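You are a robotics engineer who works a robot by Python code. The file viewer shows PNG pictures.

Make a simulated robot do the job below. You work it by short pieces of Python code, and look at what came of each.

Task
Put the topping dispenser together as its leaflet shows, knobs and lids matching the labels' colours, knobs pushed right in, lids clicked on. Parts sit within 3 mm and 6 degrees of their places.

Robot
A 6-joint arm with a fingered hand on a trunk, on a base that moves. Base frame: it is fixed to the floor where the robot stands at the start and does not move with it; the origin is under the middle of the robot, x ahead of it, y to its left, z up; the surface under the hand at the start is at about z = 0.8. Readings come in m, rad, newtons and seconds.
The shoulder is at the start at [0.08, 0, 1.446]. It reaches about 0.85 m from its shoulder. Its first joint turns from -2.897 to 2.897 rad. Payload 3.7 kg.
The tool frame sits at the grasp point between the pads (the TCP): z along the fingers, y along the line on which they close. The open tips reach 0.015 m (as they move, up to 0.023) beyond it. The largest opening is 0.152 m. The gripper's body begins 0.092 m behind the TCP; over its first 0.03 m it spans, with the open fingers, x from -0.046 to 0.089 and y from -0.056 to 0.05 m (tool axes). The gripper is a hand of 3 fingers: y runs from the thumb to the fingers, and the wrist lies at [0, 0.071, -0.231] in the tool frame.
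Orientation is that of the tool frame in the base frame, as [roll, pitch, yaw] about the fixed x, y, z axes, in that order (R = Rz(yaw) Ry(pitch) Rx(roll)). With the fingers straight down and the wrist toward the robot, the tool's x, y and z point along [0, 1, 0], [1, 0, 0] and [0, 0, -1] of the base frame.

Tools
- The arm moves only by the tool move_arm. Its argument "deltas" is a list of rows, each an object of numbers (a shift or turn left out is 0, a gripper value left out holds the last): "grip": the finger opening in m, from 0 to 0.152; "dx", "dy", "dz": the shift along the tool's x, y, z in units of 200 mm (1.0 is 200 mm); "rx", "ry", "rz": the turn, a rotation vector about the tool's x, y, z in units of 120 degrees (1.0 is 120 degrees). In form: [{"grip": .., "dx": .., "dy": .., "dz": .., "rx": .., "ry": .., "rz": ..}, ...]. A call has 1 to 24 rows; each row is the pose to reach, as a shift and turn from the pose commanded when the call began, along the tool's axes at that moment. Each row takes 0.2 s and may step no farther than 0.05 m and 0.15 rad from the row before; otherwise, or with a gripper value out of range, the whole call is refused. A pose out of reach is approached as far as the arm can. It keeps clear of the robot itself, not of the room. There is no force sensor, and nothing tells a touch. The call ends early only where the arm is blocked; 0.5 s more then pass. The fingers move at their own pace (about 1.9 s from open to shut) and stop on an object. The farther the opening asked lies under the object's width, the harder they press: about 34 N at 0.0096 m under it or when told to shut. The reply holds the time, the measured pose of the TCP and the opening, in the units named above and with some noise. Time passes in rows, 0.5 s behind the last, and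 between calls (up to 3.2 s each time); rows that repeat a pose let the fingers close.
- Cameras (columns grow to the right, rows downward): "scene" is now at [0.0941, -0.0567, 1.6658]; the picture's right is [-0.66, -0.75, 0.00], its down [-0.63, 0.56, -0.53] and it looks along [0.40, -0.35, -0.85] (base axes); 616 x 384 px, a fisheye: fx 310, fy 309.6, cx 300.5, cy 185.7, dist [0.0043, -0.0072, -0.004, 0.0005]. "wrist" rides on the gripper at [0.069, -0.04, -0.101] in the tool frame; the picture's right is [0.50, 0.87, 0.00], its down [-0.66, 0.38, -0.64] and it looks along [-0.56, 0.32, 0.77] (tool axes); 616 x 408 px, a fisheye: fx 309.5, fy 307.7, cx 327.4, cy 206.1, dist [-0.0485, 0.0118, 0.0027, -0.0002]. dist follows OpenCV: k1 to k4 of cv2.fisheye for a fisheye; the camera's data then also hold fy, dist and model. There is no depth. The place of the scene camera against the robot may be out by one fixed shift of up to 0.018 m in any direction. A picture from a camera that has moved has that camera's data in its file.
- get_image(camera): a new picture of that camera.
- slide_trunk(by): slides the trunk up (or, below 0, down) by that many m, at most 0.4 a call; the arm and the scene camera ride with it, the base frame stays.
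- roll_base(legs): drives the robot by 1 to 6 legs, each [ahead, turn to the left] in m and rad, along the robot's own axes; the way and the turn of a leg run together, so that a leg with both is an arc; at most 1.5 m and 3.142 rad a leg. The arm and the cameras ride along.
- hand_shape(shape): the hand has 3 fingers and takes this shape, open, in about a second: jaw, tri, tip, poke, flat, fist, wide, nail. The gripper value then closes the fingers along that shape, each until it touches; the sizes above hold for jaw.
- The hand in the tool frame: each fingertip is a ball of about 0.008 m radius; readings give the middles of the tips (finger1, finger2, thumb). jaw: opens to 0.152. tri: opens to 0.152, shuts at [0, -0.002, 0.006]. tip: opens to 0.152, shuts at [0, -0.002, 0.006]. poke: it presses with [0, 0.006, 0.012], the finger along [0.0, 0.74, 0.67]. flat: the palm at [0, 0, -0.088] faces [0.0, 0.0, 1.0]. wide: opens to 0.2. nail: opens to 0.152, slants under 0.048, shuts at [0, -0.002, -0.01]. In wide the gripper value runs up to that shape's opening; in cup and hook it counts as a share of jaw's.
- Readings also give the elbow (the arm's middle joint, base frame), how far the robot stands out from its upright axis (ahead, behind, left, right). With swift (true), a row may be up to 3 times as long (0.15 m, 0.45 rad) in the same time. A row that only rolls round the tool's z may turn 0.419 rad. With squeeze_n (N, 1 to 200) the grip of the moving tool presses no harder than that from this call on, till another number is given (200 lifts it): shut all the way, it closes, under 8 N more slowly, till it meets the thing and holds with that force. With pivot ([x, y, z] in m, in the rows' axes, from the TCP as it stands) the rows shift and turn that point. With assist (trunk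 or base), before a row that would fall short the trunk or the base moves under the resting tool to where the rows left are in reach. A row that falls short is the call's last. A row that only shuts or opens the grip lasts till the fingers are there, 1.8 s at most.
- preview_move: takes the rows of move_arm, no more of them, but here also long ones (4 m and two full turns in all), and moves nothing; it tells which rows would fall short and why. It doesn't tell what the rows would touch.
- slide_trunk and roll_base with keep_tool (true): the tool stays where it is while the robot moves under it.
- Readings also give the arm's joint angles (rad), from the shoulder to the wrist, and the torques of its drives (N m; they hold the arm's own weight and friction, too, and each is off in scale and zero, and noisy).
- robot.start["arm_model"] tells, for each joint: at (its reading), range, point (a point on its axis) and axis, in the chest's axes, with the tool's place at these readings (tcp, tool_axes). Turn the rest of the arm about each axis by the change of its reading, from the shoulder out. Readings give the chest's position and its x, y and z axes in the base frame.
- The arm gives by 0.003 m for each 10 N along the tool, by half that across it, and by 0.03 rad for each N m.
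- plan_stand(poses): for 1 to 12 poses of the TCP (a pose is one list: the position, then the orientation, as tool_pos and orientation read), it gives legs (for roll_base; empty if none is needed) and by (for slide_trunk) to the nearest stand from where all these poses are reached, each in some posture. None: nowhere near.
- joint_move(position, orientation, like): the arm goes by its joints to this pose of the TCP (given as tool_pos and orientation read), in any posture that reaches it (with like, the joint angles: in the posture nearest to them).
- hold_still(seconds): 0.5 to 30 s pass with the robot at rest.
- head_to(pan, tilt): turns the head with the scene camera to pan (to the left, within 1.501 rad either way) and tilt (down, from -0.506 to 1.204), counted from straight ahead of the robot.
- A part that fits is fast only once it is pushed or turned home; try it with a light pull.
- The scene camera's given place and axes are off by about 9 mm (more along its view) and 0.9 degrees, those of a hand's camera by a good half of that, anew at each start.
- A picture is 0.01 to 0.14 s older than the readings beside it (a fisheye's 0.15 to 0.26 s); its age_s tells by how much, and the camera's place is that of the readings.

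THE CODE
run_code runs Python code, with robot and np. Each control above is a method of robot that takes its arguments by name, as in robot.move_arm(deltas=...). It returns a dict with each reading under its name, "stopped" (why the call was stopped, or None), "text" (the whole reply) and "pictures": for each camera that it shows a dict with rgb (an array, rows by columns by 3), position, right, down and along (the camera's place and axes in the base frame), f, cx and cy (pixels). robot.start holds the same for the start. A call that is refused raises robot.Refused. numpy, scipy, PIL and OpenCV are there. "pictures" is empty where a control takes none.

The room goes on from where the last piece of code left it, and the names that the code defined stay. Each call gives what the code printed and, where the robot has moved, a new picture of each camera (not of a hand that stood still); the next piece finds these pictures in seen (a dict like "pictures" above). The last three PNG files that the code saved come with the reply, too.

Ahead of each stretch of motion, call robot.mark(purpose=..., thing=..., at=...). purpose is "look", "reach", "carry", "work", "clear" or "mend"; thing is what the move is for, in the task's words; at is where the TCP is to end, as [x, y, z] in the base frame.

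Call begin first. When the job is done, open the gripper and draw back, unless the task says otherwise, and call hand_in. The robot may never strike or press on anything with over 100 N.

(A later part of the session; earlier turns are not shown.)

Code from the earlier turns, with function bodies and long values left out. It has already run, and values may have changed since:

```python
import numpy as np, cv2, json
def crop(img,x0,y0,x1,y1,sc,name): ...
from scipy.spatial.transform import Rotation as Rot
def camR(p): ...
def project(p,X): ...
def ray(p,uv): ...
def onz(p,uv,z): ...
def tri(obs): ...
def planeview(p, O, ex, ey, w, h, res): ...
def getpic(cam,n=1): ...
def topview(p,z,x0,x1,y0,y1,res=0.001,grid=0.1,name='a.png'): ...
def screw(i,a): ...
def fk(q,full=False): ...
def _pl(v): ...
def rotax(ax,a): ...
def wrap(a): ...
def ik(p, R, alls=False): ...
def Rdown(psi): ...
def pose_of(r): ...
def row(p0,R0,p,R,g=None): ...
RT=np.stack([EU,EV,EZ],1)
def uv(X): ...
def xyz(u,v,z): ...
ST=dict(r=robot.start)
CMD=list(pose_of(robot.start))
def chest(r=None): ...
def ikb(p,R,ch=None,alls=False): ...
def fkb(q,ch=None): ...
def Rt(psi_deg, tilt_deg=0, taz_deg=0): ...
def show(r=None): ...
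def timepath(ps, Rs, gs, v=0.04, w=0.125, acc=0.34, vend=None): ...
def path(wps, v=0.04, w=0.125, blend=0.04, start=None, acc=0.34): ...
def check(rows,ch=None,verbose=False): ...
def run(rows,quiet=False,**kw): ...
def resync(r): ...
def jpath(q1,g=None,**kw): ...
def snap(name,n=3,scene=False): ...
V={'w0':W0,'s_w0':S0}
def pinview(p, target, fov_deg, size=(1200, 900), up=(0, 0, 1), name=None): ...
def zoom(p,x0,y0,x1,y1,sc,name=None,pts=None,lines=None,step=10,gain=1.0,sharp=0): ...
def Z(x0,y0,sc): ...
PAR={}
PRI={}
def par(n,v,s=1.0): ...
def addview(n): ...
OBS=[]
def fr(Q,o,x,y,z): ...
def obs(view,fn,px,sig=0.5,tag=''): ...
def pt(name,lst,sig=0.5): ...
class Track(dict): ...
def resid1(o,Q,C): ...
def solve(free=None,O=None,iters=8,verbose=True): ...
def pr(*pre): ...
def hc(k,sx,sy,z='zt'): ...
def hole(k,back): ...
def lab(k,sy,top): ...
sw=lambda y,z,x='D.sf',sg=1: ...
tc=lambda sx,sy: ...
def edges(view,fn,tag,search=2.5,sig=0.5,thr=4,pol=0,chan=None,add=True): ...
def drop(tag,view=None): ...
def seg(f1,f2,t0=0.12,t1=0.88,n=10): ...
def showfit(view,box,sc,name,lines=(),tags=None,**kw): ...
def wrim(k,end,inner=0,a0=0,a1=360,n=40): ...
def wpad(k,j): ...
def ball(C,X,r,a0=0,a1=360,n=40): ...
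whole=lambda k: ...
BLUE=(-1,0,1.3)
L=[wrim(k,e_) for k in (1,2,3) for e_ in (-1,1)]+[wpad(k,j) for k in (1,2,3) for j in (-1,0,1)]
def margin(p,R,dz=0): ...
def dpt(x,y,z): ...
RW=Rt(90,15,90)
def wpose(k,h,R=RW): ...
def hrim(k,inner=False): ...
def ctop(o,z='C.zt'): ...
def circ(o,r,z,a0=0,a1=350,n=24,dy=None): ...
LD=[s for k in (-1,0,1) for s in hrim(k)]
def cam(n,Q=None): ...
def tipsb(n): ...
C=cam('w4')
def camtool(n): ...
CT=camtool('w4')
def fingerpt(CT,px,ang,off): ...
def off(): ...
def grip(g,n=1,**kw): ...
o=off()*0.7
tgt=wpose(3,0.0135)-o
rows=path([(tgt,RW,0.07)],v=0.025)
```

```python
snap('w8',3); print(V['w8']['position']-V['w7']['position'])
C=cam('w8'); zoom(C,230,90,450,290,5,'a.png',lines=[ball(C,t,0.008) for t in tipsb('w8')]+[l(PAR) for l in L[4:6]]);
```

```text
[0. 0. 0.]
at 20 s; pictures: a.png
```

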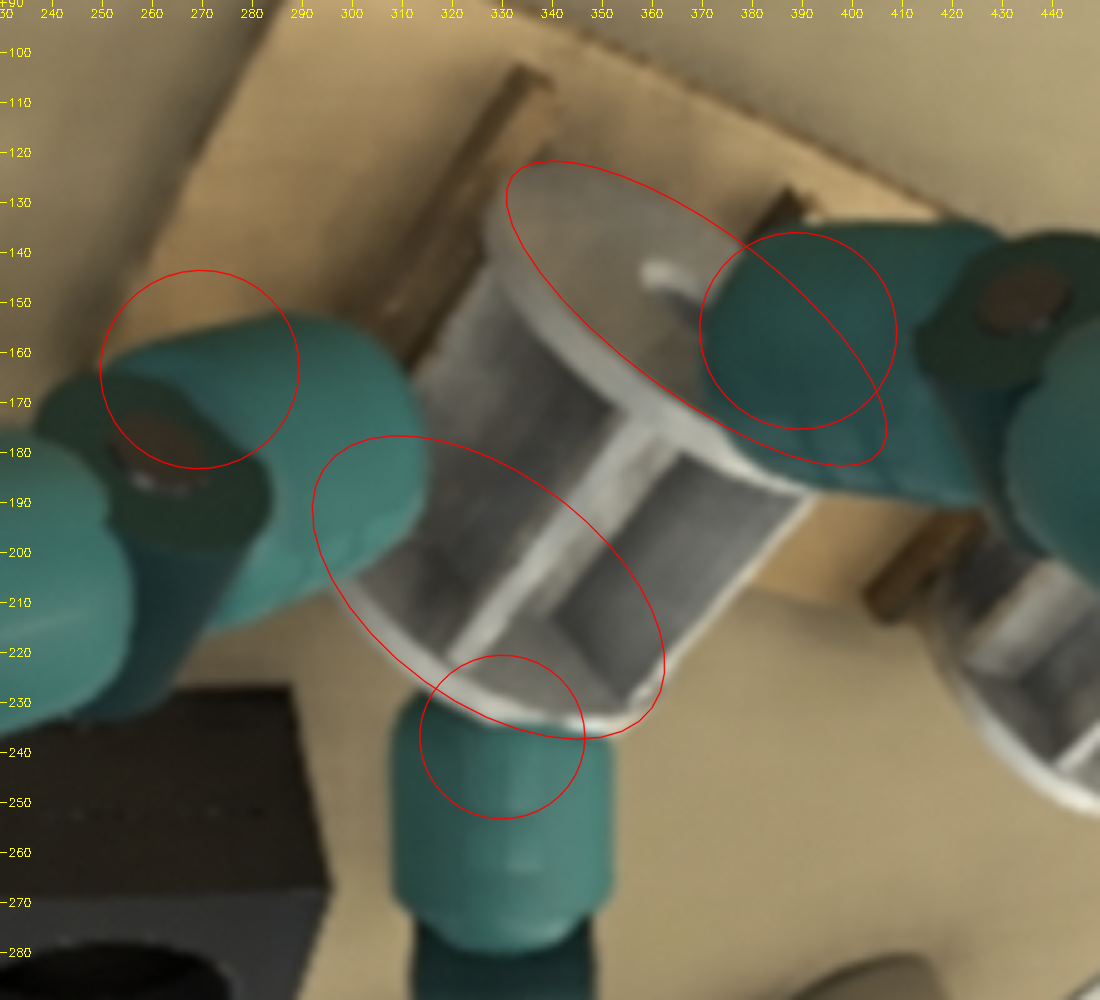

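```python
def hold(rows,n=2): return rows+[rows[-1]]*n
rows=hold(path([(CMD[0]+[0,0,0.04],RW)],v=0.02),2); check(rows)
run(rows); snap('w9',3)
C=cam('w9'); zoom(C,230,90,450,290,5,'a.png',lines=[ball(C,t,0.008) for t in tipsb('w9')],gain=1.3);
```

```text
rows 7 min margin 0.16 max joint step 0.06 lowest elbow 1.14 end q [-0.68  0.11  1.54 -0.4  -1.85 -1.15]
t 22.2 uvz [ 0.5408 -0.0335  0.8847] psi 89.9 zdir [ 0.     0.259 -0.966] w 0.039 stopped None
   meas-cmd mm [ 0.8 -0.2 -0.5] deg [-0.01  0.   -0.06] q [-0.677, 0.108, 0.0, 1.541, -0.396, -1.845, -1.15] tq [0.1, 7.51, -0.18, 4.07, -0.3, -0.16, -0.12] chest z 1.4759
   tips [[0.0238, 0.0141, 0.0056], [-0.0249, 0.0146, 0.0062], [-0.0004, -0.028, 0.0055]]
at 22 s; pictures: scene, wrist, a.png
```

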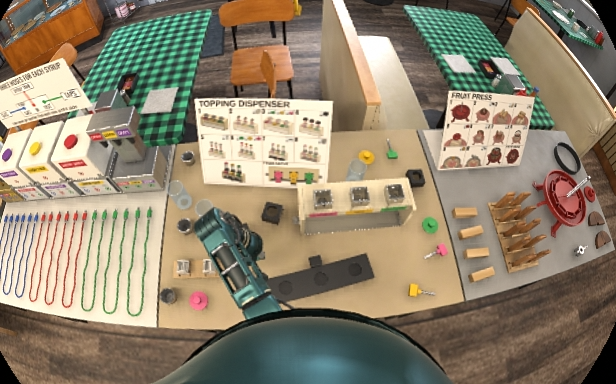

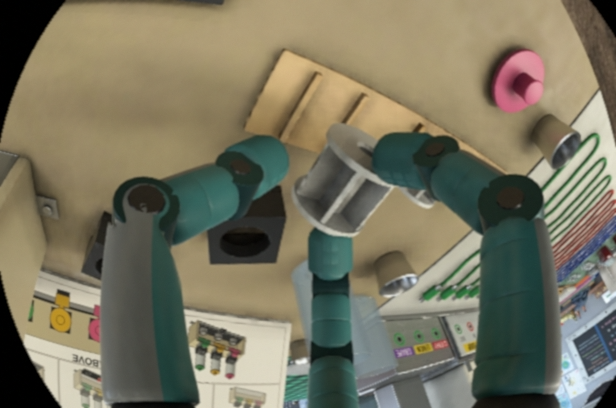

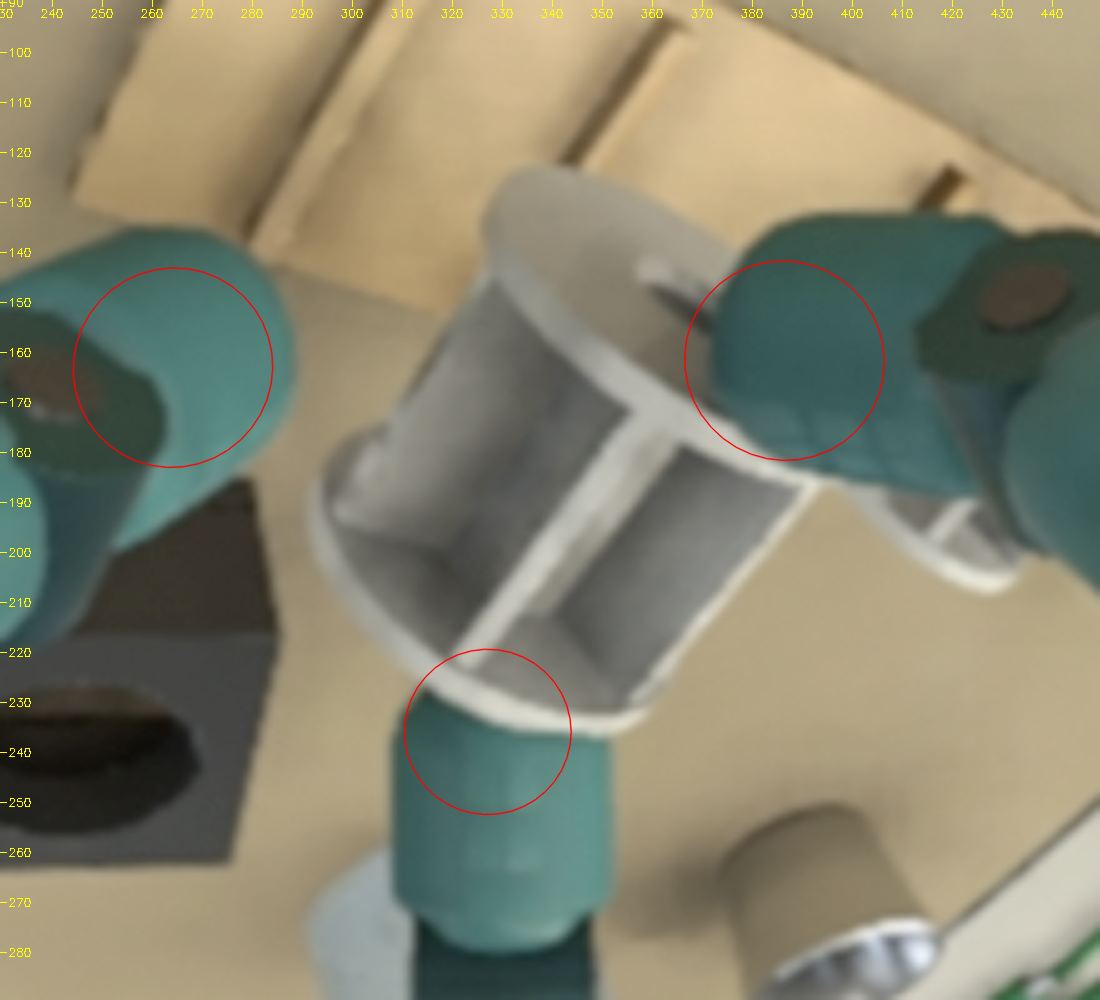

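```python
# nominal camera in tool frame
ts=[];rs=[]
for n in V:
    if not n.startswith('s_'):
        P,R=pose_of(V[n]['r']); ts.append(R.T@(V[n]['position']-P)); rs.append(R.T@camR(V[n]).T)
CTt=np.mean(ts,0); CTR=Rot.from_matrix(np.array(rs)).mean().as_matrix(); print(CTt,np.std(ts,0))
def toolview(n):
    t='t_'+n; o=dict(V[n]); o['position']=CTt.copy(); o['right'],o['down'],o['along']=CTR.T; V[t]=o; return t
_av=addview
def addview(n):
    if not n.startswith('t_'): _av(n)
def toolpose(n,Q=None):
    # refined tool pose of a view
    Q=Q or PAR; p=V[n]; U,_,Vt=np.linalg.svd(camR(p).T); R=U@Vt@CTR.T; P=p['position']-R@CTt
    if f'{n}.t0' in Q: P=P+np.array([Q[f'{n}.t{i}'] for i in range(3)]); R=Rot.from_rotvec([Q[f'{n}.r{i}'] for i in range(3)]).as_matrix()@R
    return P,R
HR={}
def held(o,view,Pobj,Robj,sp=0.01,sr=0.1):
    P,R=toolpose(view); t=R.T@(Pobj-P); HR[o]=R.T@Robj
    for i in range(3): PAR[f'{o}.t{i}']=t[i]; PRI[f'{o}.t{i}']=(t[i],sp); PAR[f'{o}.r{i}']=0.; PRI[f'{o}.r{i}']=(0.,np.broadcast_to(sr,3)[i])
def hpose(o,Q=None):
    Q=Q or PAR; return np.array([Q[f'{o}.t{i}'] for i in range(3)]),HR[o]@Rot.from_rotvec([Q[f'{o}.r{i}'] for i in range(3)]).as_matrix()
def hf(Q,o,x,y,z):
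    t,R=hpose(o,Q); return np.stack(np.broadcast_arrays(x,y,z),-1)@R.T+t
def Ryaw(a): return RT@rotax([0,0,1],a)
def hwrim(o,end,a0=0,a1=360,n=40):
    a=np.radians(np.linspace(a0,a1,n)); return lambda Q:hf(Q,o,end*Q['W.hl'],Q['W.R']*np.sin(a),Q['W.R']*np.cos(a))
def hwpad(o,ang):
    x=np.linspace(-0.014,0.014,8); return lambda Q:hf(Q,o,x,Q['W.R']*np.sin(np.radians(ang)),Q['W.R']*np.cos(np.radians(ang)))
for n in ('w1','w4'):
    for i in range(3): PRI[f'{n}.t{i}']=(0,0.002); PRI[f'{n}.r{i}']=(0,0.004)
def fitheldwheel(o,view,its=3):
    t=toolview(view)
    for it in range(its):
        drop(o); s=3.5 if it==0 else 2
        edges(t,hwrim(o,1,-125,45,24),o,chan=BLUE,search=s,thr=3); edges(t,hwrim(o,-1,165,250,14),o,search=s,thr=3); edges(t,hwrim(o,-1,255,335,10),o,search=min(s,2),thr=2,sig=1)
        solve(lambda n:n.startswith(o+'.'),[x for x in OBS if x['tag']==o],verbose=it==its-1)
held('H1','w6',fr(PAR,'W3',0,0,PAR['W.z']),Ryaw(PAR['W3.a']),sr=[1e-4,0.05,0.05])
fitheldwheel('H1','w9'); pr('H1')
showfit('t_w9',(270,100,420,260),6,'a.png',[hwrim('H1',1),hwrim('H1',-1),hwpad('H1',-30),hwpad('H1',30)],gain=1.3)
def toolfor(o,Pobj,Robj):
    t,Rh=hpose(o); R=Robj@Rh.T; return Pobj-R@t,R
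t,Rh=hpose('H1'); Pw=dpt(0,PAR['D.pitch'],0.986); tgt=Pw-RW@t
rows=hold(path([(xyz(0.585,-0.12,0.975),Rt(103,15,70)),(tgt+xyz(-0.02,0.05,0.02),Rt(94,15,85)),(tgt,RW)],blend=0.05),2); ok=check(rows)
if ok:
    robot.mark(purpose='carry',thing='first wheel',at=tgt.tolist()); run(rows); snap('w10',4)
    showfit('w10',(150,20,500,300),4,'b.png',LD,gain=1.2)
```

```text
[ 0.06937263 -0.03912046 -0.10056491] [0.0010615  0.00076    0.00080826]
rms 0.5 n 47
H1.t0=-0.3(0.2)  H1.r0=0.0(0.1)  H1.t1=10.0(0.1)  H1.r1=-25.9(7.2)  H1.t2=18.3(0.4)  H1.r2=-1.5(6.5)
rows 14 min margin 0.13 max joint step 0.15 lowest elbow 1.14 end q [ 0.04  0.49  1.41 -0.43 -1.77 -1.91]
t 25.3 uvz [ 0.6831 -0.2937  1.0006] psi 89.9 zdir [-0.002  0.26  -0.966] w 0.0379 stopped None
   meas-cmd mm [-0.5 -0.  -0.5] deg [ 0.05  0.11 -0.06] q [0.044, 0.485, 0.0, 1.414, -0.433, -1.775, -1.915] tq [0.34, 13.36, -0.02, 4.27, -0.32, 0.12, -0.08] chest z 1.4759
   tips [[0.0238, 0.0141, 0.0056], [-0.0244, 0.0139, 0.0064], [-0.0004, -0.028, 0.0055]]
at 26 s; pictures: scene, wrist, a.png, b.png
```

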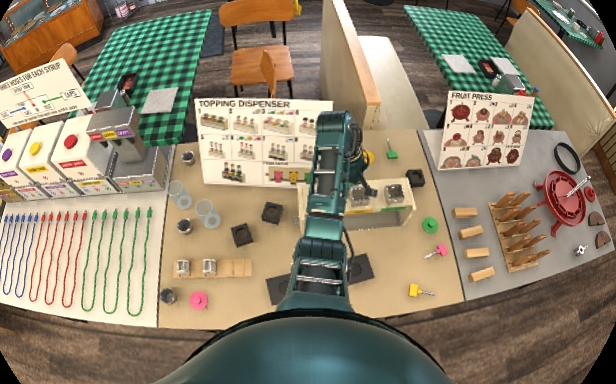

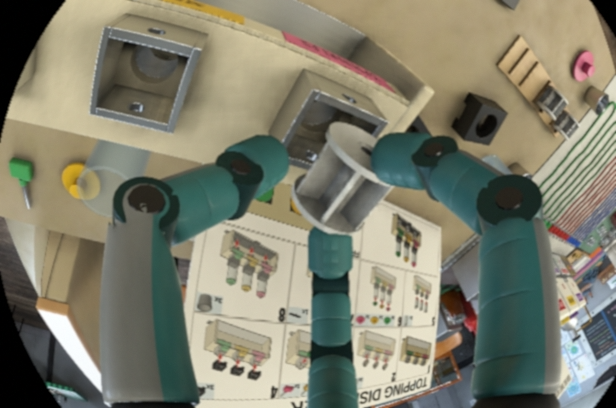

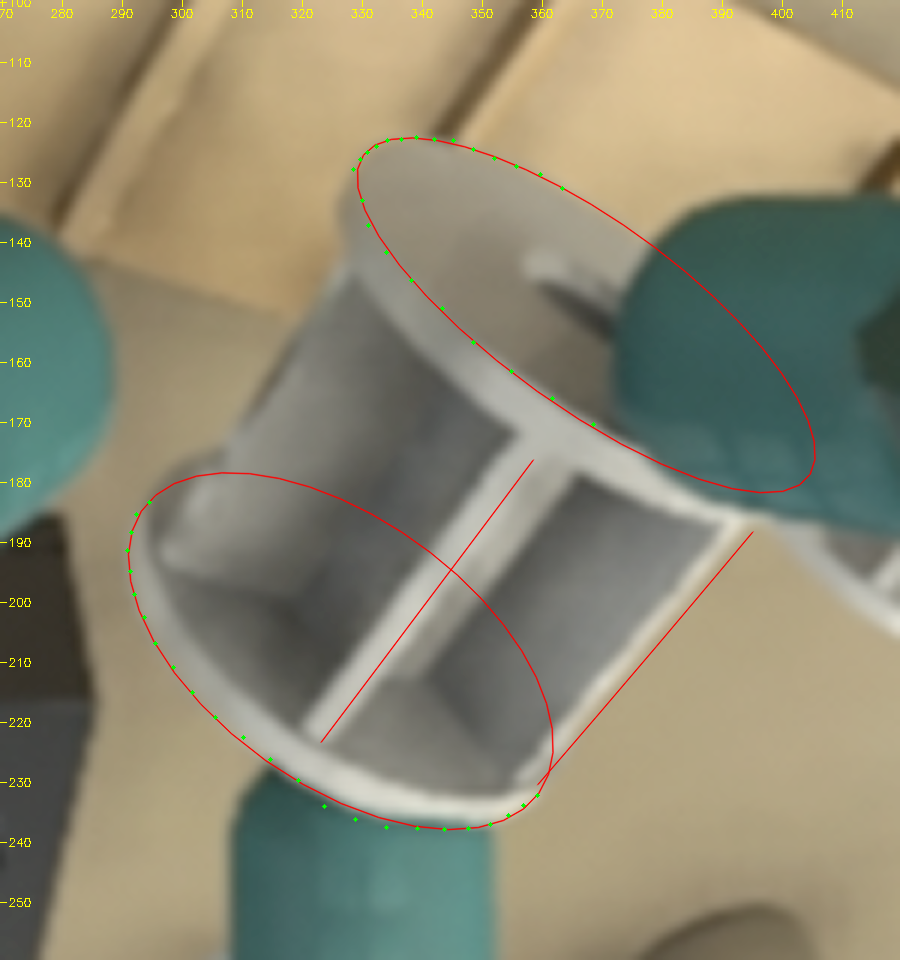

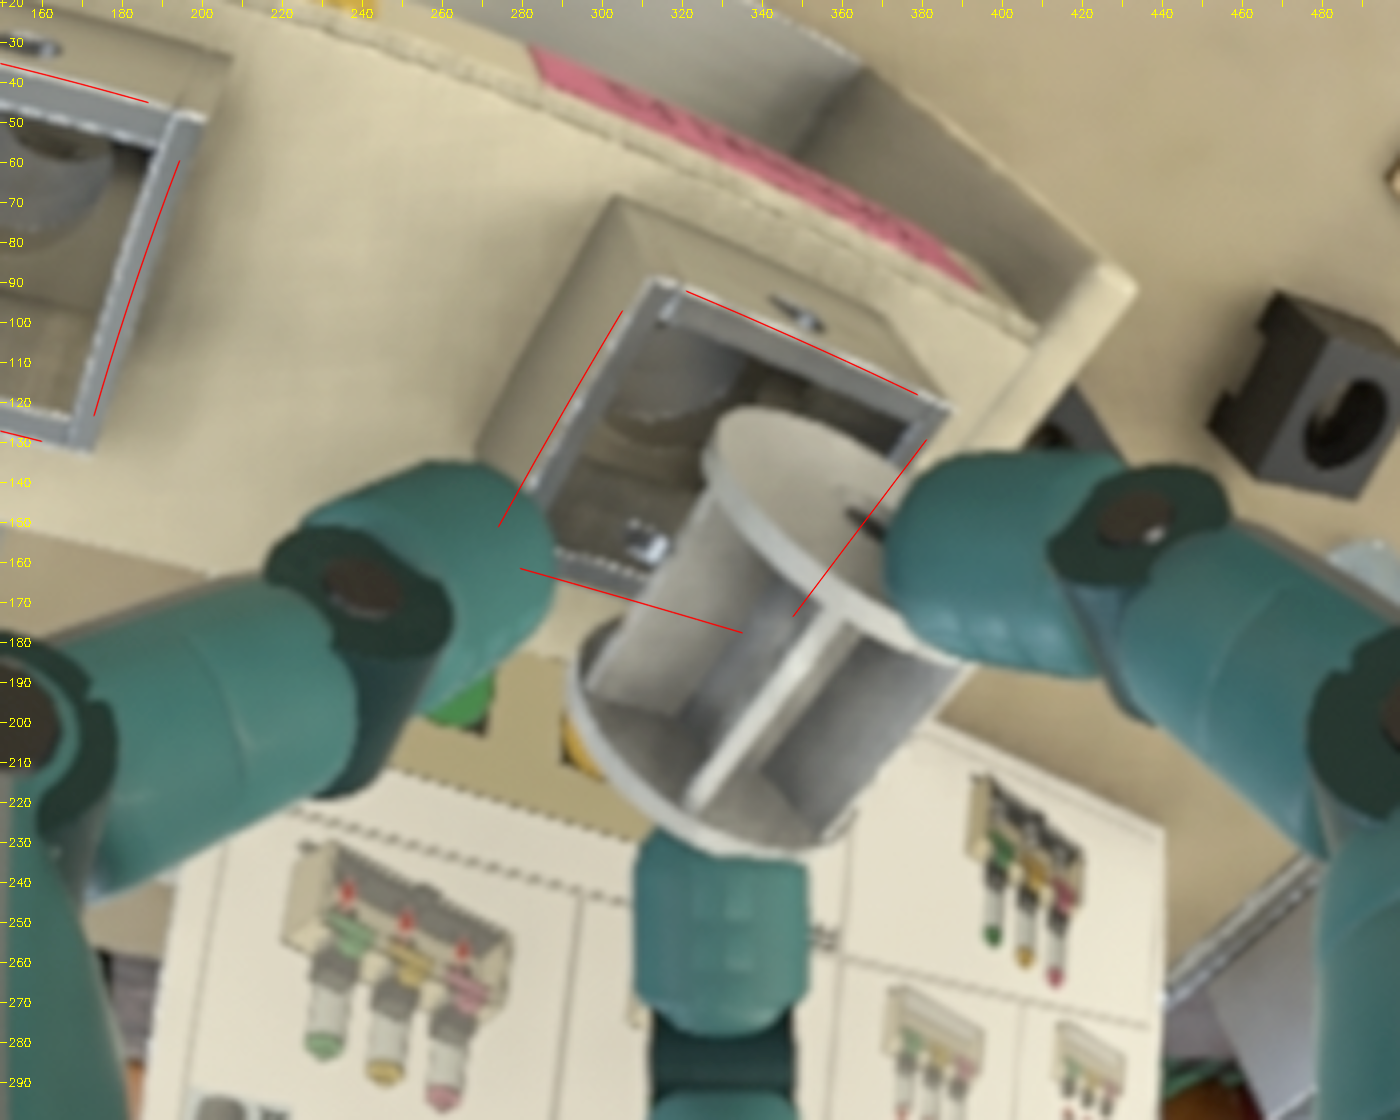

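```python
for n in ('w0','w1','w2','w3','w4','w5','w6','w7','w9','w10'):
    P,R=pose_of(V[n]['r']); Pc,Rc=toolpose(n,{'x':0}); cm=V[n].get('cmd',(P,R)); q=np.array(V[n]['r']['joint angles']); Pf,Rf,_=fkb(q,chest(V[n]['r']))
    print(n,'read-cam',np.round((P-Pc)@RT*1000,1),np.round(Rot.from_matrix(R@Rc.T).as_rotvec()@RT*1000,1),'cam-cmd',np.round((Pc-cm[0])@RT*1000,1),np.round(Rot.from_matrix(Rc@cm[1].T).as_rotvec()@RT*1000,1),'fk-cam',np.round((Pf-Pc)@RT*1000,1), V[n]['r']['robot x, y, heading'])
zoom(V['w10'],80,0,220,140,9,'a.png',sharp=0.5); zoom(V['w10'],260,25,440,185,8,'b.png',sharp=0.5);
```

```text
w0 read-cam [ 1.6 -1.  -1.5] [-1.1  0.5  0.5] cam-cmd [-1.6  1.   1.5] [ 1.1 -0.5 -0.5] fk-cam [ 0.  -1.8 -0.9] [0.0018, 0.0, 0.003]
w1 read-cam [-0.8 -2.2 -0.1] [-0.9 -0.1  0. ] cam-cmd [0.1 1.5 1. ] [5.3 1.7 0.4] fk-cam [-1.  -2.9  0. ] [0.0018, 0.0, 0.003]
w2 read-cam [-1.2 -1.  -1.5] [-0.9  1.6  2.3] cam-cmd [1.2 1.  1.5] [ 0.9 -1.6 -2.3] fk-cam [-2.2 -1.3 -2.5] [0.1088, -0.2107, -0.481]
w3 read-cam [-1.5 -0.6 -0.1] [0.4 3.7 1. ] cam-cmd [1.2 0.6 0.6] [-0.8 -1.7 -2. ] fk-cam [ 0.1 -0.4  0.2] [0.1088, -0.2107, -0.481]
w4 read-cam [-0.3  0.9 -0.3] [2.5 0.6 0.9] cam-cmd [ 0.2 -2.3 -0.9] [-1.7 -0.6 -2. ] fk-cam [ 0.8 -0.6  0.2] [0.1088, -0.2107, -0.481]
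w5 read-cam [0.9 0.1 0.5] [ 0.3 -1.2 -2.2] cam-cmd [ 0.4  0.5 -1.8] [0.5 1.2 1.1] fk-cam [ 1.2 -1.   1. ] [0.1088, -0.2107, -0.481]
w6 read-cam [0.8 0.2 0.4] [-0.6 -0.7 -2. ] cam-cmd [ 0.2  0.3 -1.7] [0.4 0.7 0.9] fk-cam [ 1.4 -0.8  1.1] [0.1088, -0.2107, -0.481]
w7 read-cam [0.8 0.2 0.4] [ 0.1 -0.5 -2. ] cam-cmd [ 0.2  0.5 -1.4] [0.7 0.5 0.9] fk-cam [ 1.8 -0.7  1.3] [0.1088, -0.2107, -0.481]
w9 read-cam [ 0.7 -1.4  0.9] [-2.1 -0.8  1.9] cam-cmd [ 0.1  1.1 -1.4] [ 1.9  0.8 -3. ] fk-cam [ 0.8 -1.8  1.2] [0.1088, -0.2107, -0.481]
w10 read-cam [ 0.2 -0.1 -0.1] [0.1 1.4 1.7] cam-cmd [-0.7  0.1 -0.4] [ 0.7  0.6 -2.8] fk-cam [-0.1 -0.9 -0.1] [0.1088, -0.2107, -0.481]
at 26 s; pictures: a.png, b.png
```

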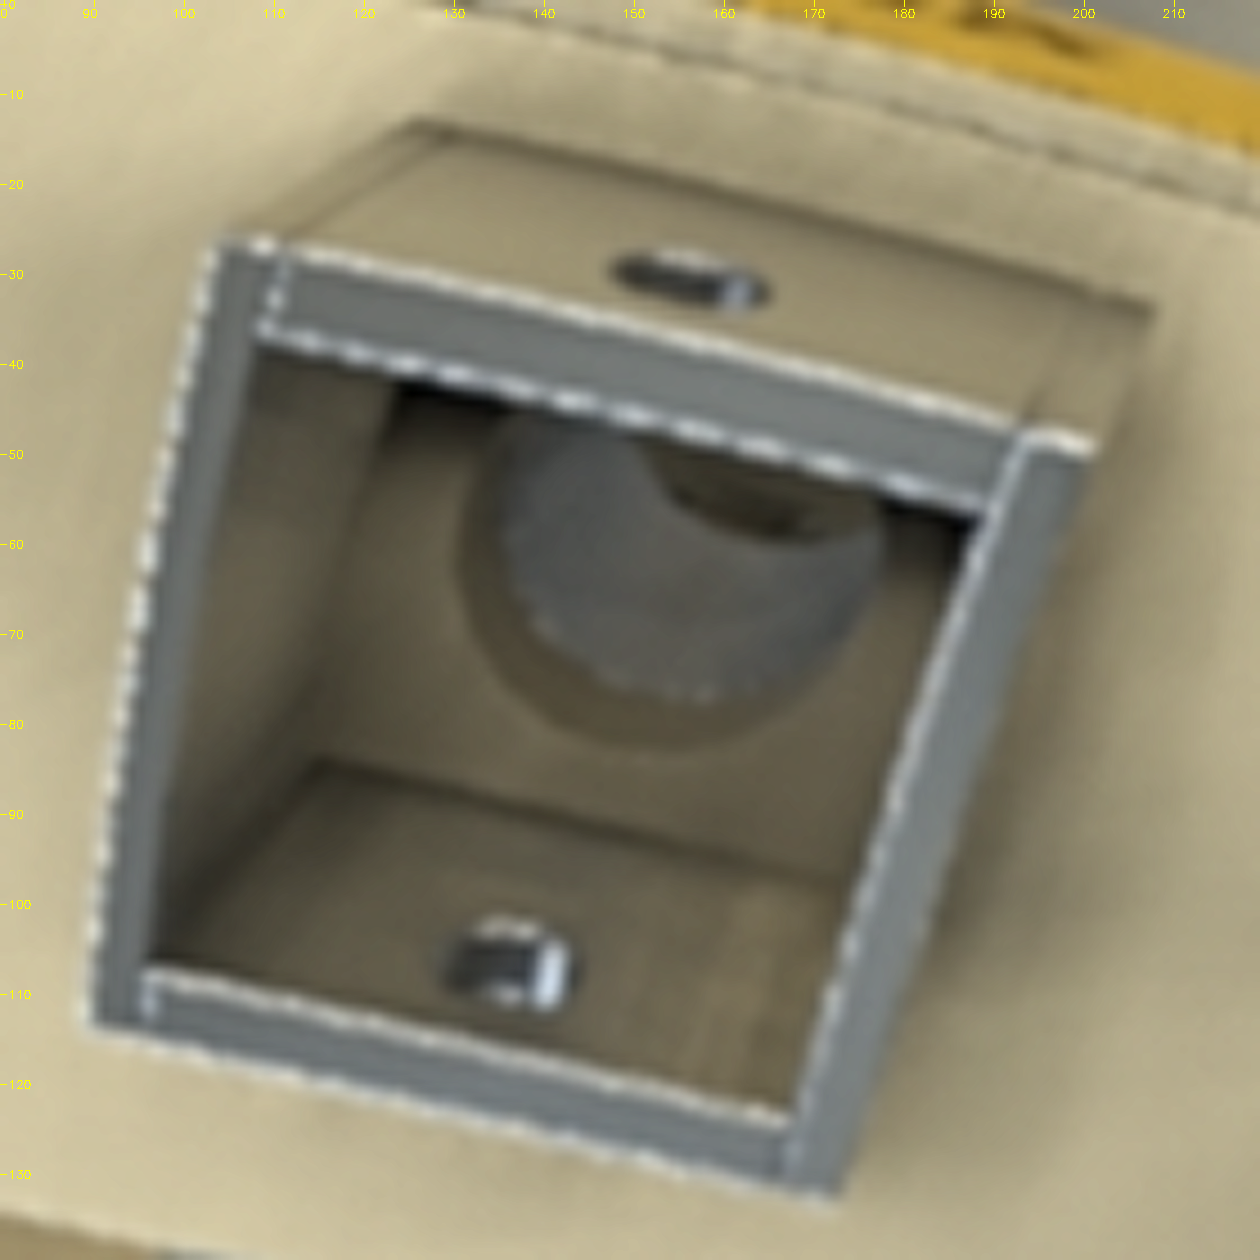

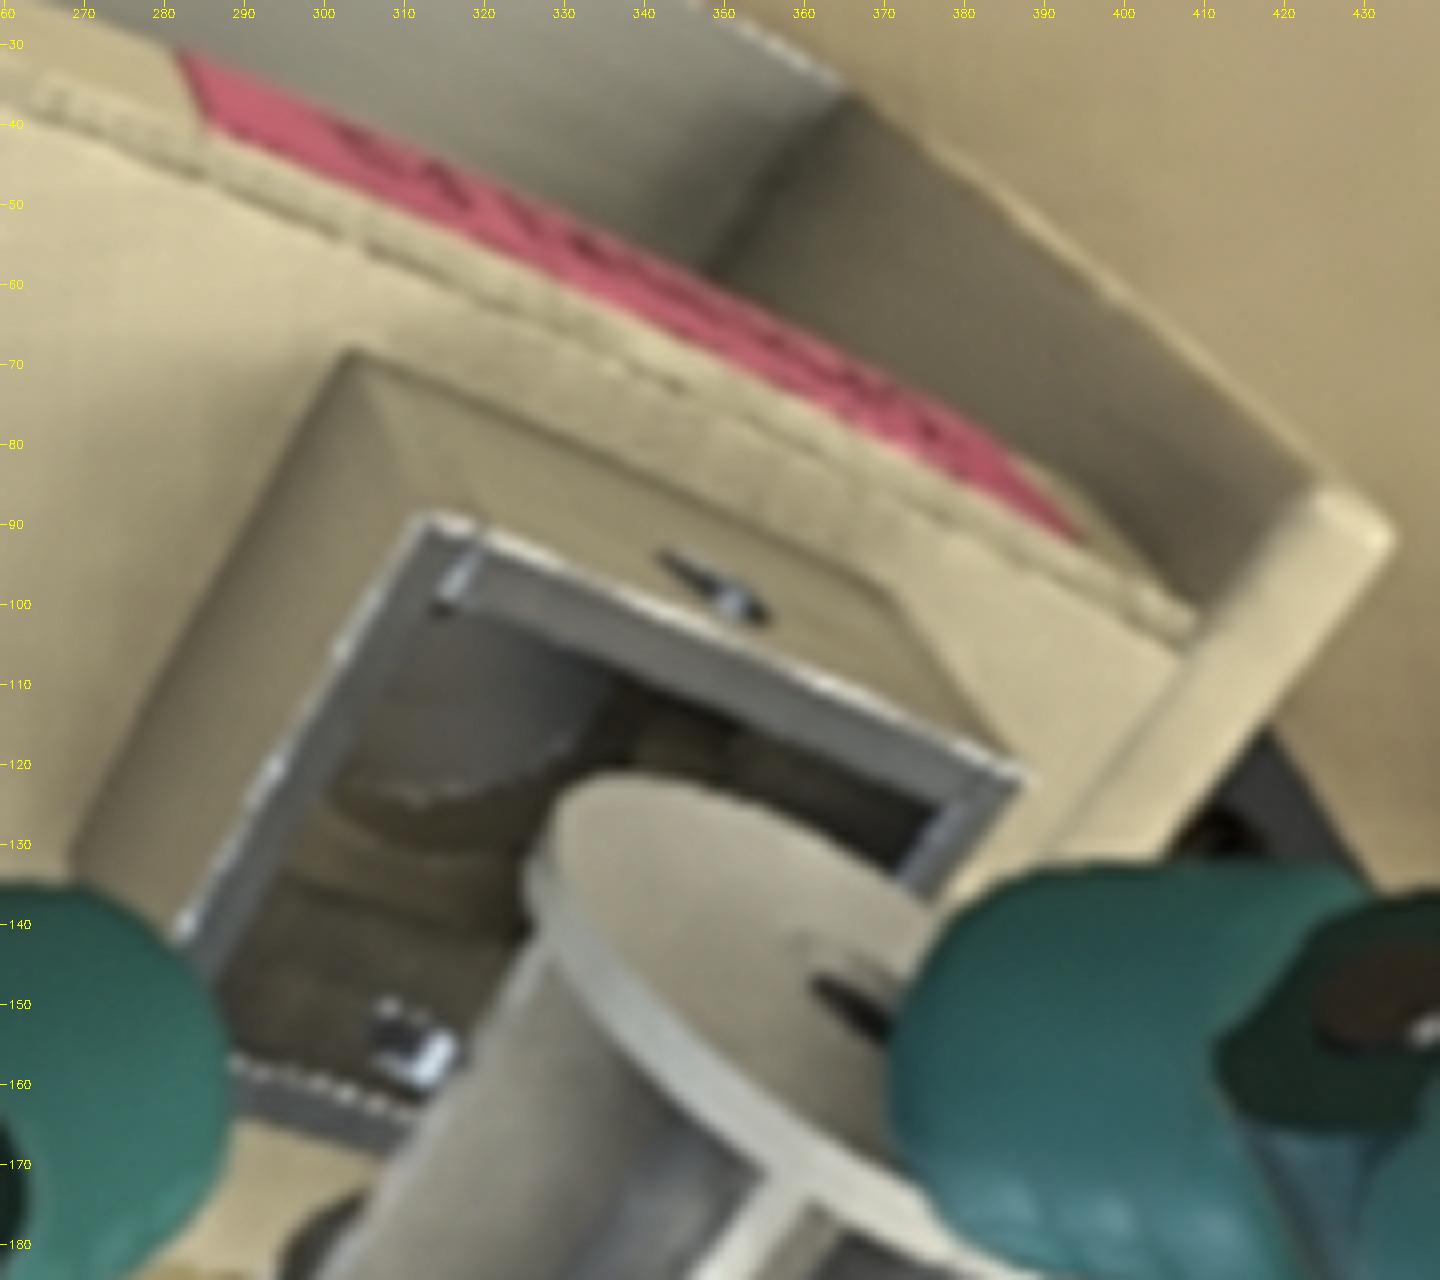

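```python
BIAS=np.array([0,0,-0.0006])
def blend(n,usecmd=True):
    p=V[n]
    if 'raw' not in p: p['raw']=(p['position'].copy(),camR(p).copy())
    U,_,Vt=np.linalg.svd(p['raw'][1].T); Rc=U@Vt@CTR.T; Pc=p['raw'][0]-Rc@CTt; P,R=pose_of(p['r']); Ps=[Pc,P]; Rs=[Rc,R]
    if usecmd and 'cmd' in p and np.linalg.norm(p['cmd'][0]-P)<0.003 and np.linalg.norm(p['cmd'][0]-P)>1e-6: Ps.append(p['cmd'][0]+BIAS); Rs.append(p['cmd'][1])
    P=np.mean(Ps,0); R=Rot.from_matrix(np.array(Rs)).mean().as_matrix()
    p['position']=P+R@CTt; p['right'],p['down'],p['along']=(R@CTR).T
for n in list(V):
    if n[0]=='w': blend(n)
_snap=snap
def snap(name,n=3,scene=False,usecmd=True):
    _snap(name,n,scene); blend(name,usecmd); return V[name]
par('D.tu',0.004,0.002); par('D.tv',0.0037,0.002)
def hci(k,sx,sy): return lambda Q:fr(Q,'D',sx*(Q['D.ha']-Q['D.tu']),k*Q['D.pitch']+sy*(Q['D.hb']-Q['D.tv']),Q['D.zt'])
def holeb(k): return lambda Q:fr(Q,'D',Q['D.ha']-Q['D.tu'],k*Q['D.pitch'],Q['D.zh'])
a=Z(80,0,9); b=Z(260,25,8)
for fn,px in [(hc(0,-1,-1),a(212,238)),(hc(0,-1,1),a(1102,442)),(hc(0,1,1),a(843,1200)),(hc(0,1,-1),a(84,1028)),(hc(0,-1,-1,'zd'),a(415,117)),(hc(0,-1,1,'zd'),a(1160,308)),(hole(0,0),a(691,280)),(holeb(0),a(513,963)),
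   (hci(0,-1,-1),a(256,338)),(hci(0,-1,1),a(985,517)),(hci(0,1,1),a(785,1118)),(hci(0,1,-1),a(150,970)),
   (hc(1,-1,-1),b(422,510)),(hc(1,-1,1),b(1040,780)),(hc(1,-1,-1,'zd'),b(350,347)),(hc(1,1,-1,'zd'),b(68,860)),(hole(1,0),b(715,588)),(holeb(1),b(412,1042)),(hci(1,-1,-1),b(440,603)),(hci(1,-1,1),b(950,800)),
   (lab(1,-1,0),b(176,48)),(lab(1,-1,1),b(205,125)),(lab(1,1,1),b(1090,546)),(sw('D.si','D.zd'),b(1322,480)),(sw('D.so','D.zd'),b(1400,538))]: obs('w10',fn,px,0.5,'D')
PAR['CA.a']+=np.pi/2; PRI['CA.a']=(PAR['CA.a'],1)
solve(verbose=False)
for it in range(2):
    drop('Ce')
    for vw,os_ in (('w2',('CA','CB')),('w3',('CA','CB')),('w4',('CB',)),('w6',('CB',)),('w10',('CB',))):
        for o in os_:
            for s in ctop(o): edges(vw,s,'Ce',search=3 if it==0 else 2)
    for vw in ('w4','w6'): edges(vw,circ('CB','C.rh','C.zt',-100,100),'Ce'); edges(vw,ctop('CB','zT')[0],'Ce',search=3)
    edges('w0',circ('CB','C.rh','C.zt'),'Ce'); edges('w10',circ('CB','C.rh','C.zt'),'Ce')
    solve(verbose=it==1)
pr('wt','wr','W','D.','zT','C','w10','w4','w6','w2')
fitheldwheel('H1','w10'); pr('H1')
def hrimi(k): 
    cs=[hci(k,*s) for s in ((-1,-1),(-1,1),(1,1),(1,-1))]; return [seg(cs[i],cs[(i+1)%4]) for i in range(4)]
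LD=[s for k in (-1,0,1) for s in hrim(k)+hrimi(k)]
def rel(o,view,k,z=0):
    P,R=toolpose(view); t,Rh=hpose(o); Rd=Ryaw(PAR['D.a'])
    print('rel mm',np.round((P+R@t-dpt(0,k*PAR['D.pitch'],z))@Rd*1000,1),'deg',np.round(np.degrees(Rot.from_matrix(Rd.T@R@Rh).as_rotvec()),2))
rel('H1','w10',1,PAR['D.zh'])
showfit('w10',(80,0,440,190),4,'a.png',LD); showfit('t_w10',(270,100,420,260),6,'b.png',[hwrim('H1',1),hwrim('H1',-1),hwpad('H1',-30),hwpad('H1',30)],gain=1.1);
```

```text
rms 0.57 n 1031
  off w3 De [-1.9 -1.8 -1.9]
wt0=-2.5(1.0)  wt1=0.2(1.3)  wt2=1.1(1.5)
wr0=-8.9(1.7)  wr1=-0.8(2.0)  wr2=9.2(1.8)
W.R=20.1(0.1)  W.hl=18.2(0.1)  W.t=2.0(1000.0)  W.z=830.0(1.6)  W1.u=540.5(0.8)  W1.v=152.3(0.8)  W1.a=-5.1(14.0)  W1.ph=523.6(0.0)  W2.u=539.8(0.8)  W2.v=66.5(0.8)  W2.a=-12.7(12.5)  W2.ph=523.6(0.0)  W3.u=539.2(0.8)  W3.v=-19.3(0.9)  W3.a=-3.8(10.2)  W3.ph=523.6(0.0)
D.u=682.2(1.3)  D.v=-386.2(1.1)  D.a=-9.3(2.4)  D.pitch=105.9(0.4)  D.ha=23.4(0.1)  D.hb=24.6(0.1)  D.zt=953.0(1.6)  D.zd=924.2(1.6)  D.zh=943.9(1.6)  D.t=4.8(0.4)  D.lf=-34.0(0.3)  D.lw=40.4(0.2)  D.lz1=920.1(1.6)  D.lz0=898.0(1.8)  D.sf=-50.2(0.3)  D.so=169.5(0.7)  D.si=159.0(0.7)  D.sb=58.7(1.4)  D.zs=920.0(0.0)  D.tu=4.8(0.1)  D.tv=4.1(0.1)
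zT=804.6(1.7)
C.ha=28.0(0.1)  C.hb=26.8(0.1)  C.zt=836.1(1.7)  C.rh=18.1(0.1)  CA.u=708.3(0.8)  CA.v=-131.7(0.9)  CA.a=-347.2(8.9)  CB.u=640.5(0.7)  CB.v=-34.1(0.9)  CB.a=272.0(4.6)
w10.t0=-1.0(0.4)  w10.r0=1.8(1.1)  w10.t1=-0.4(0.5)  w10.r1=0.2(1.4)  w10.t2=0.3(0.4)  w10.r2=-1.6(1.1)
w4.t0=-1.3(0.6)  w4.r0=1.5(3.1)  w4.t1=-1.0(0.6)  w4.r1=1.9(2.8)  w4.t2=0.3(0.5)  w4.r2=-0.2(2.9)
w6.t0=0.1(0.5)  w6.r0=-0.0(1.5)  w6.t1=-0.0(0.5)  w6.r1=0.0(1.4)  w6.t2=0.0(0.4)  w6.r2=0.1(1.5)
w2.t0=0.1(0.4)  w2.r0=-1.9(1.1)  w2.t1=0.8(0.4)  w2.r1=0.7(1.3)  w2.t2=0.3(0.4)  w2.r2=2.2(1.1)
rms 0.65 n 44
H1.t0=-0.2(0.3)  H1.r0=-0.0(0.1)  H1.t1=8.6(0.1)  H1.r1=-18.4(7.9)  H1.t2=17.3(0.5)  H1.r2=-1.1(6.9)
rel mm [-0.6 -1.2 42.6] deg [ 0.1  -1.   -0.02]
at 26 s; pictures: a.png, b.png
```

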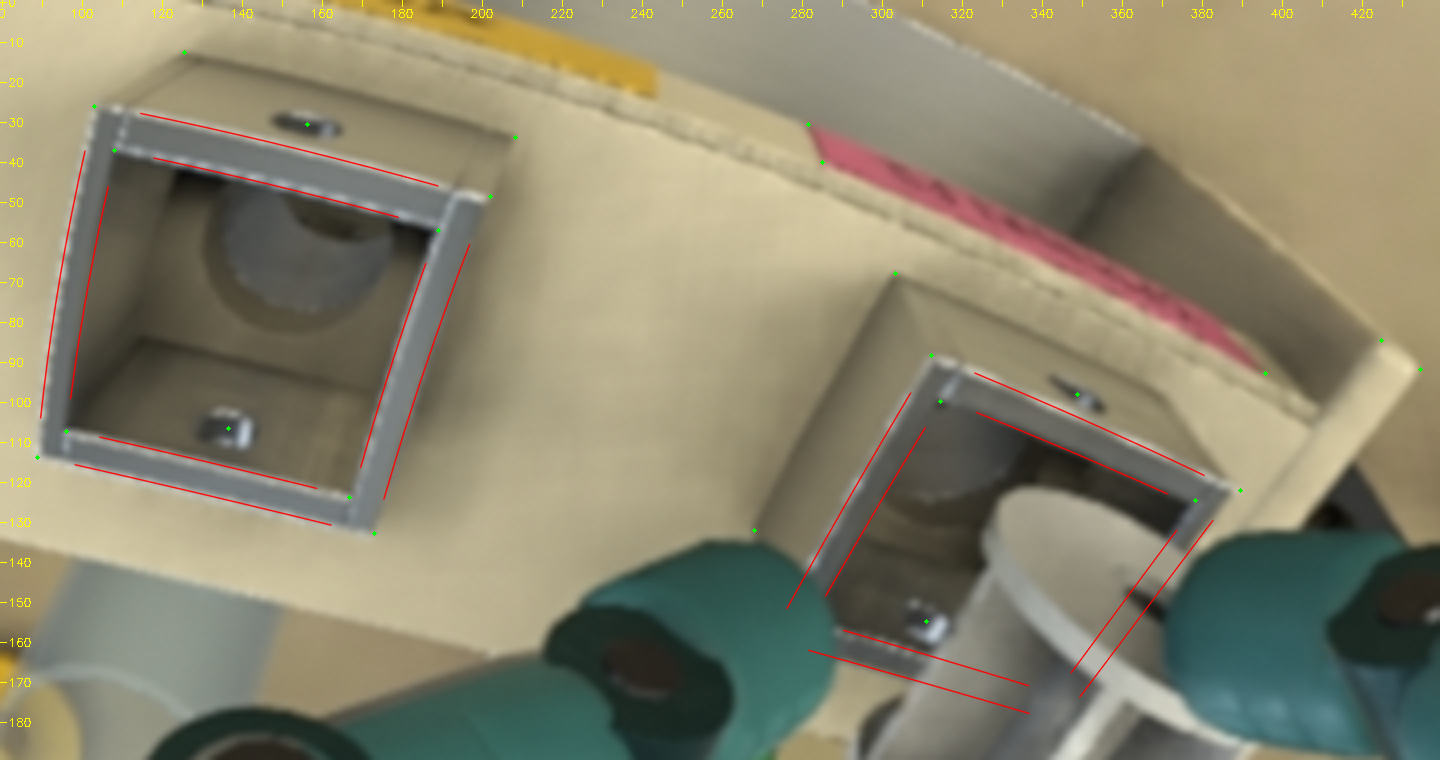

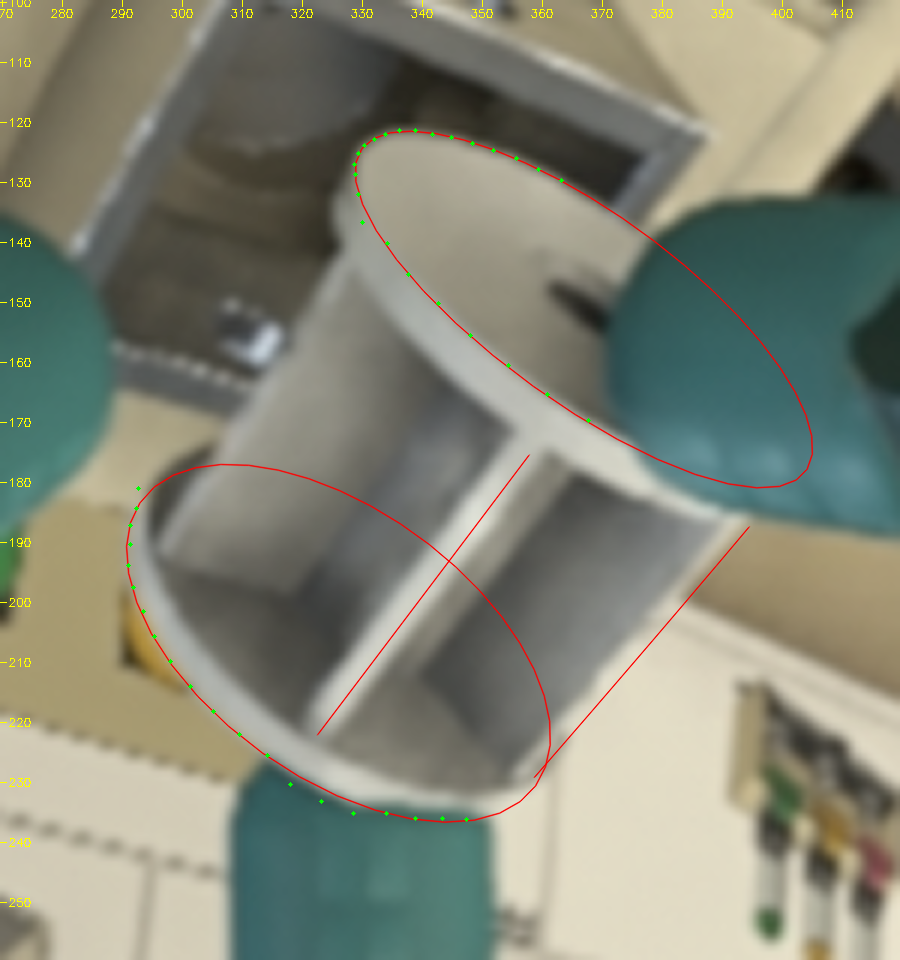

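```python
par('W.pt',0.001,0.0005); par('W.Rp',0.0195,0.001); PRI['W.t']=(0.002,0.001)
def hwrim(o,end,a0=0,a1=360,n=40,inner=0):
    a=np.radians(np.linspace(a0,a1,n)); return lambda Q:hf(Q,o,end*(Q['W.hl']-inner*Q['W.t']),Q['W.R']*np.sin(a),Q['W.R']*np.cos(a))
def hwpe(o,ang,side):
    x=np.linspace(-0.012,0.012,8); a=np.radians(ang)
    return lambda Q:hf(Q,o,x,Q['W.Rp']*np.sin(a)+side*Q['W.pt']*np.cos(a),Q['W.Rp']*np.cos(a)-side*Q['W.pt']*np.sin(a))
def fitheldwheel(o,view,its=3,extra=lambda n:False,s0=3):
    t=toolview(view); PRI[o+'.r0']=(0,0.1)
    for it in range(its):
        drop(o); s=s0 if it==0 else 1.6
        edges(t,hwrim(o,1,-120,-45,12),o,search=s,thr=4); edges(t,hwrim(o,1,-35,25,12),o,search=s,thr=4,chan=(1,0,0))
        edges(t,hwrim(o,-1,165,250,14),o,search=s,thr=3); edges(t,hwrim(o,-1,265,335,10),o,search=min(s,1.6),thr=2,sig=0.8)
        edges(t,hwrim(o,-1,-80,-38,8,1),o,search=min(s,2)); edges(t,hwrim(o,-1,-12,22,8,1),o,search=min(s,2)); edges(t,hwrim(o,1,-80,-38,8,1),o,search=min(s,2)); edges(t,hwrim(o,1,-22,20,8,1),o,search=min(s,2))
        edges(t,hwpe(o,-30,-1),o,search=s); edges(t,hwpe(o,30,-1),o,search=s,sig=0.8)
        solve(lambda n:n.startswith(o+'.') or extra(n),[x for x in OBS if x['tag']==o],verbose=it==its-1)
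def wl(o): return [hwrim(o,1),hwrim(o,-1),hwrim(o,1,-100,60,inner=1),hwrim(o,-1,-100,60,inner=1),hwpe(o,-30,-1),hwpe(o,30,-1),hwpe(o,-90,1)]
fitheldwheel('H1','w10',4,lambda n:n in('W.t','W.pt')); pr('H1','W.'); rel('H1','w10',1,PAR['D.zh'])
showfit('t_w10',(280,110,420,250),8,'b.png',wl('H1'),gain=1.1);
```

```text
rms 0.94 n 71
H1.t0=-0.4(0.2)  H1.r0=34.5(25.0)  H1.t1=8.7(0.1)  H1.r1=-8.0(5.2)  H1.t2=17.5(0.3)  H1.r2=-7.7(5.5)
W.R=20.1(0.1)  W.hl=18.2(0.1)  W.t=1.4(0.1)  W.z=830.0(1.6)  W.pt=0.9(0.5)  W.Rp=19.5(0.0)
rel mm [-0.5 -1.  42.4] deg [ 2.07 -0.41 -0.39]
at 26 s; pictures: b.png
```

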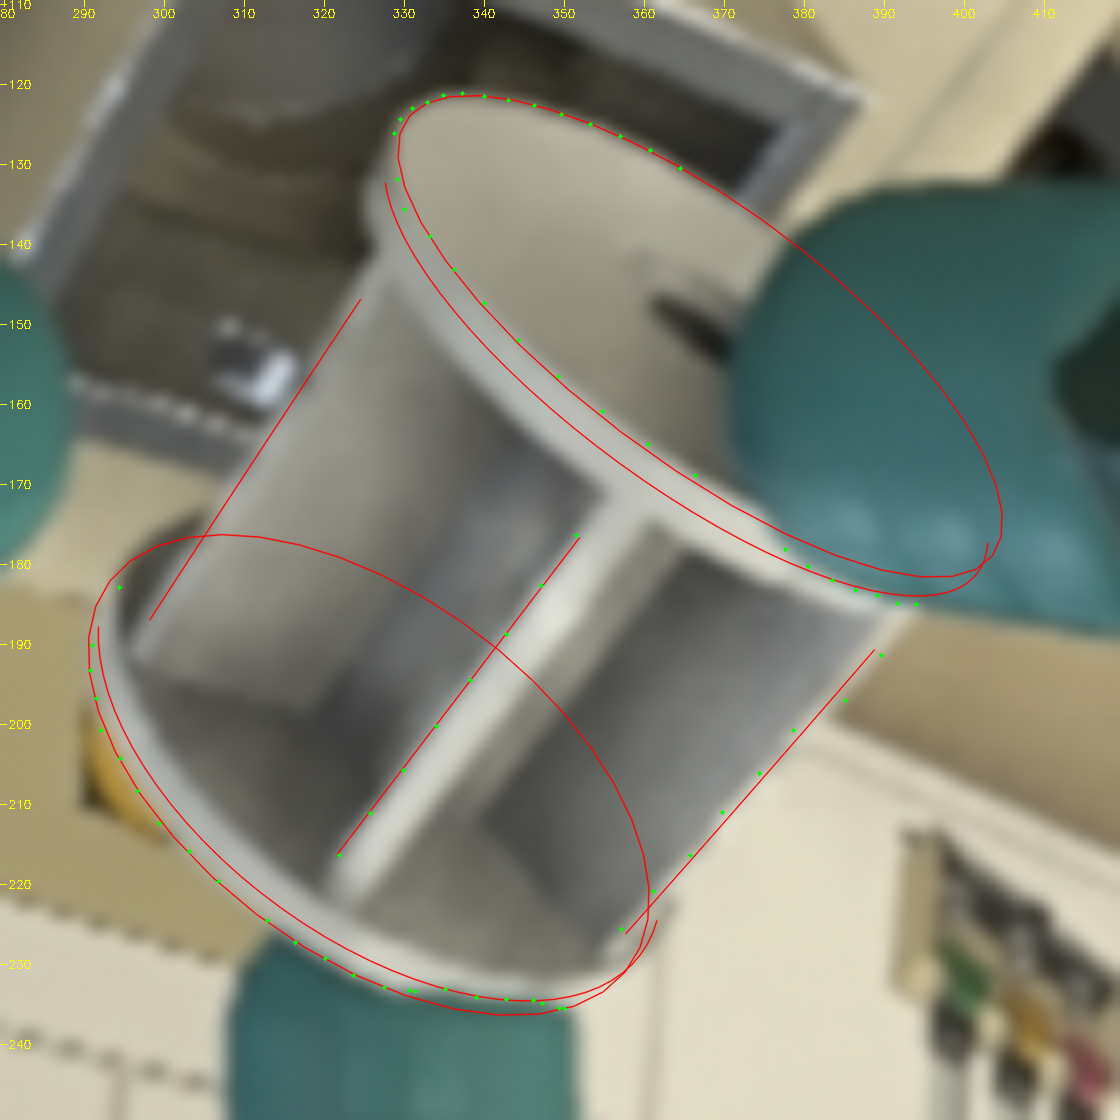

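```python
PAR['W.t']=0.003; PRI['W.t']=(0.003,0.0005)
fitheldwheel('H1','w10',4,lambda n:n in('W.t','W.pt'),s0=2); pr('H1','W.'); rel('H1','w10',1,PAR['D.zh'])
showfit('t_w10',(280,110,420,250),8,'b.png',wl('H1'),gain=1.1);
```

```text
rms 0.65 n 89
H1.t0=-0.6(0.2)  H1.r0=20.9(24.7)  H1.t1=8.8(0.1)  H1.r1=-14.9(4.4)  H1.t2=18.2(0.3)  H1.r2=-4.4(4.5)
W.R=20.1(0.1)  W.hl=18.2(0.1)  W.t=3.1(0.1)  W.z=830.0(1.6)  W.pt=0.9(0.5)  W.Rp=19.5(0.0)
rel mm [-0.2 -0.8 41.7] deg [ 1.3  -0.8  -0.21]
at 26 s; pictures: b.png
```

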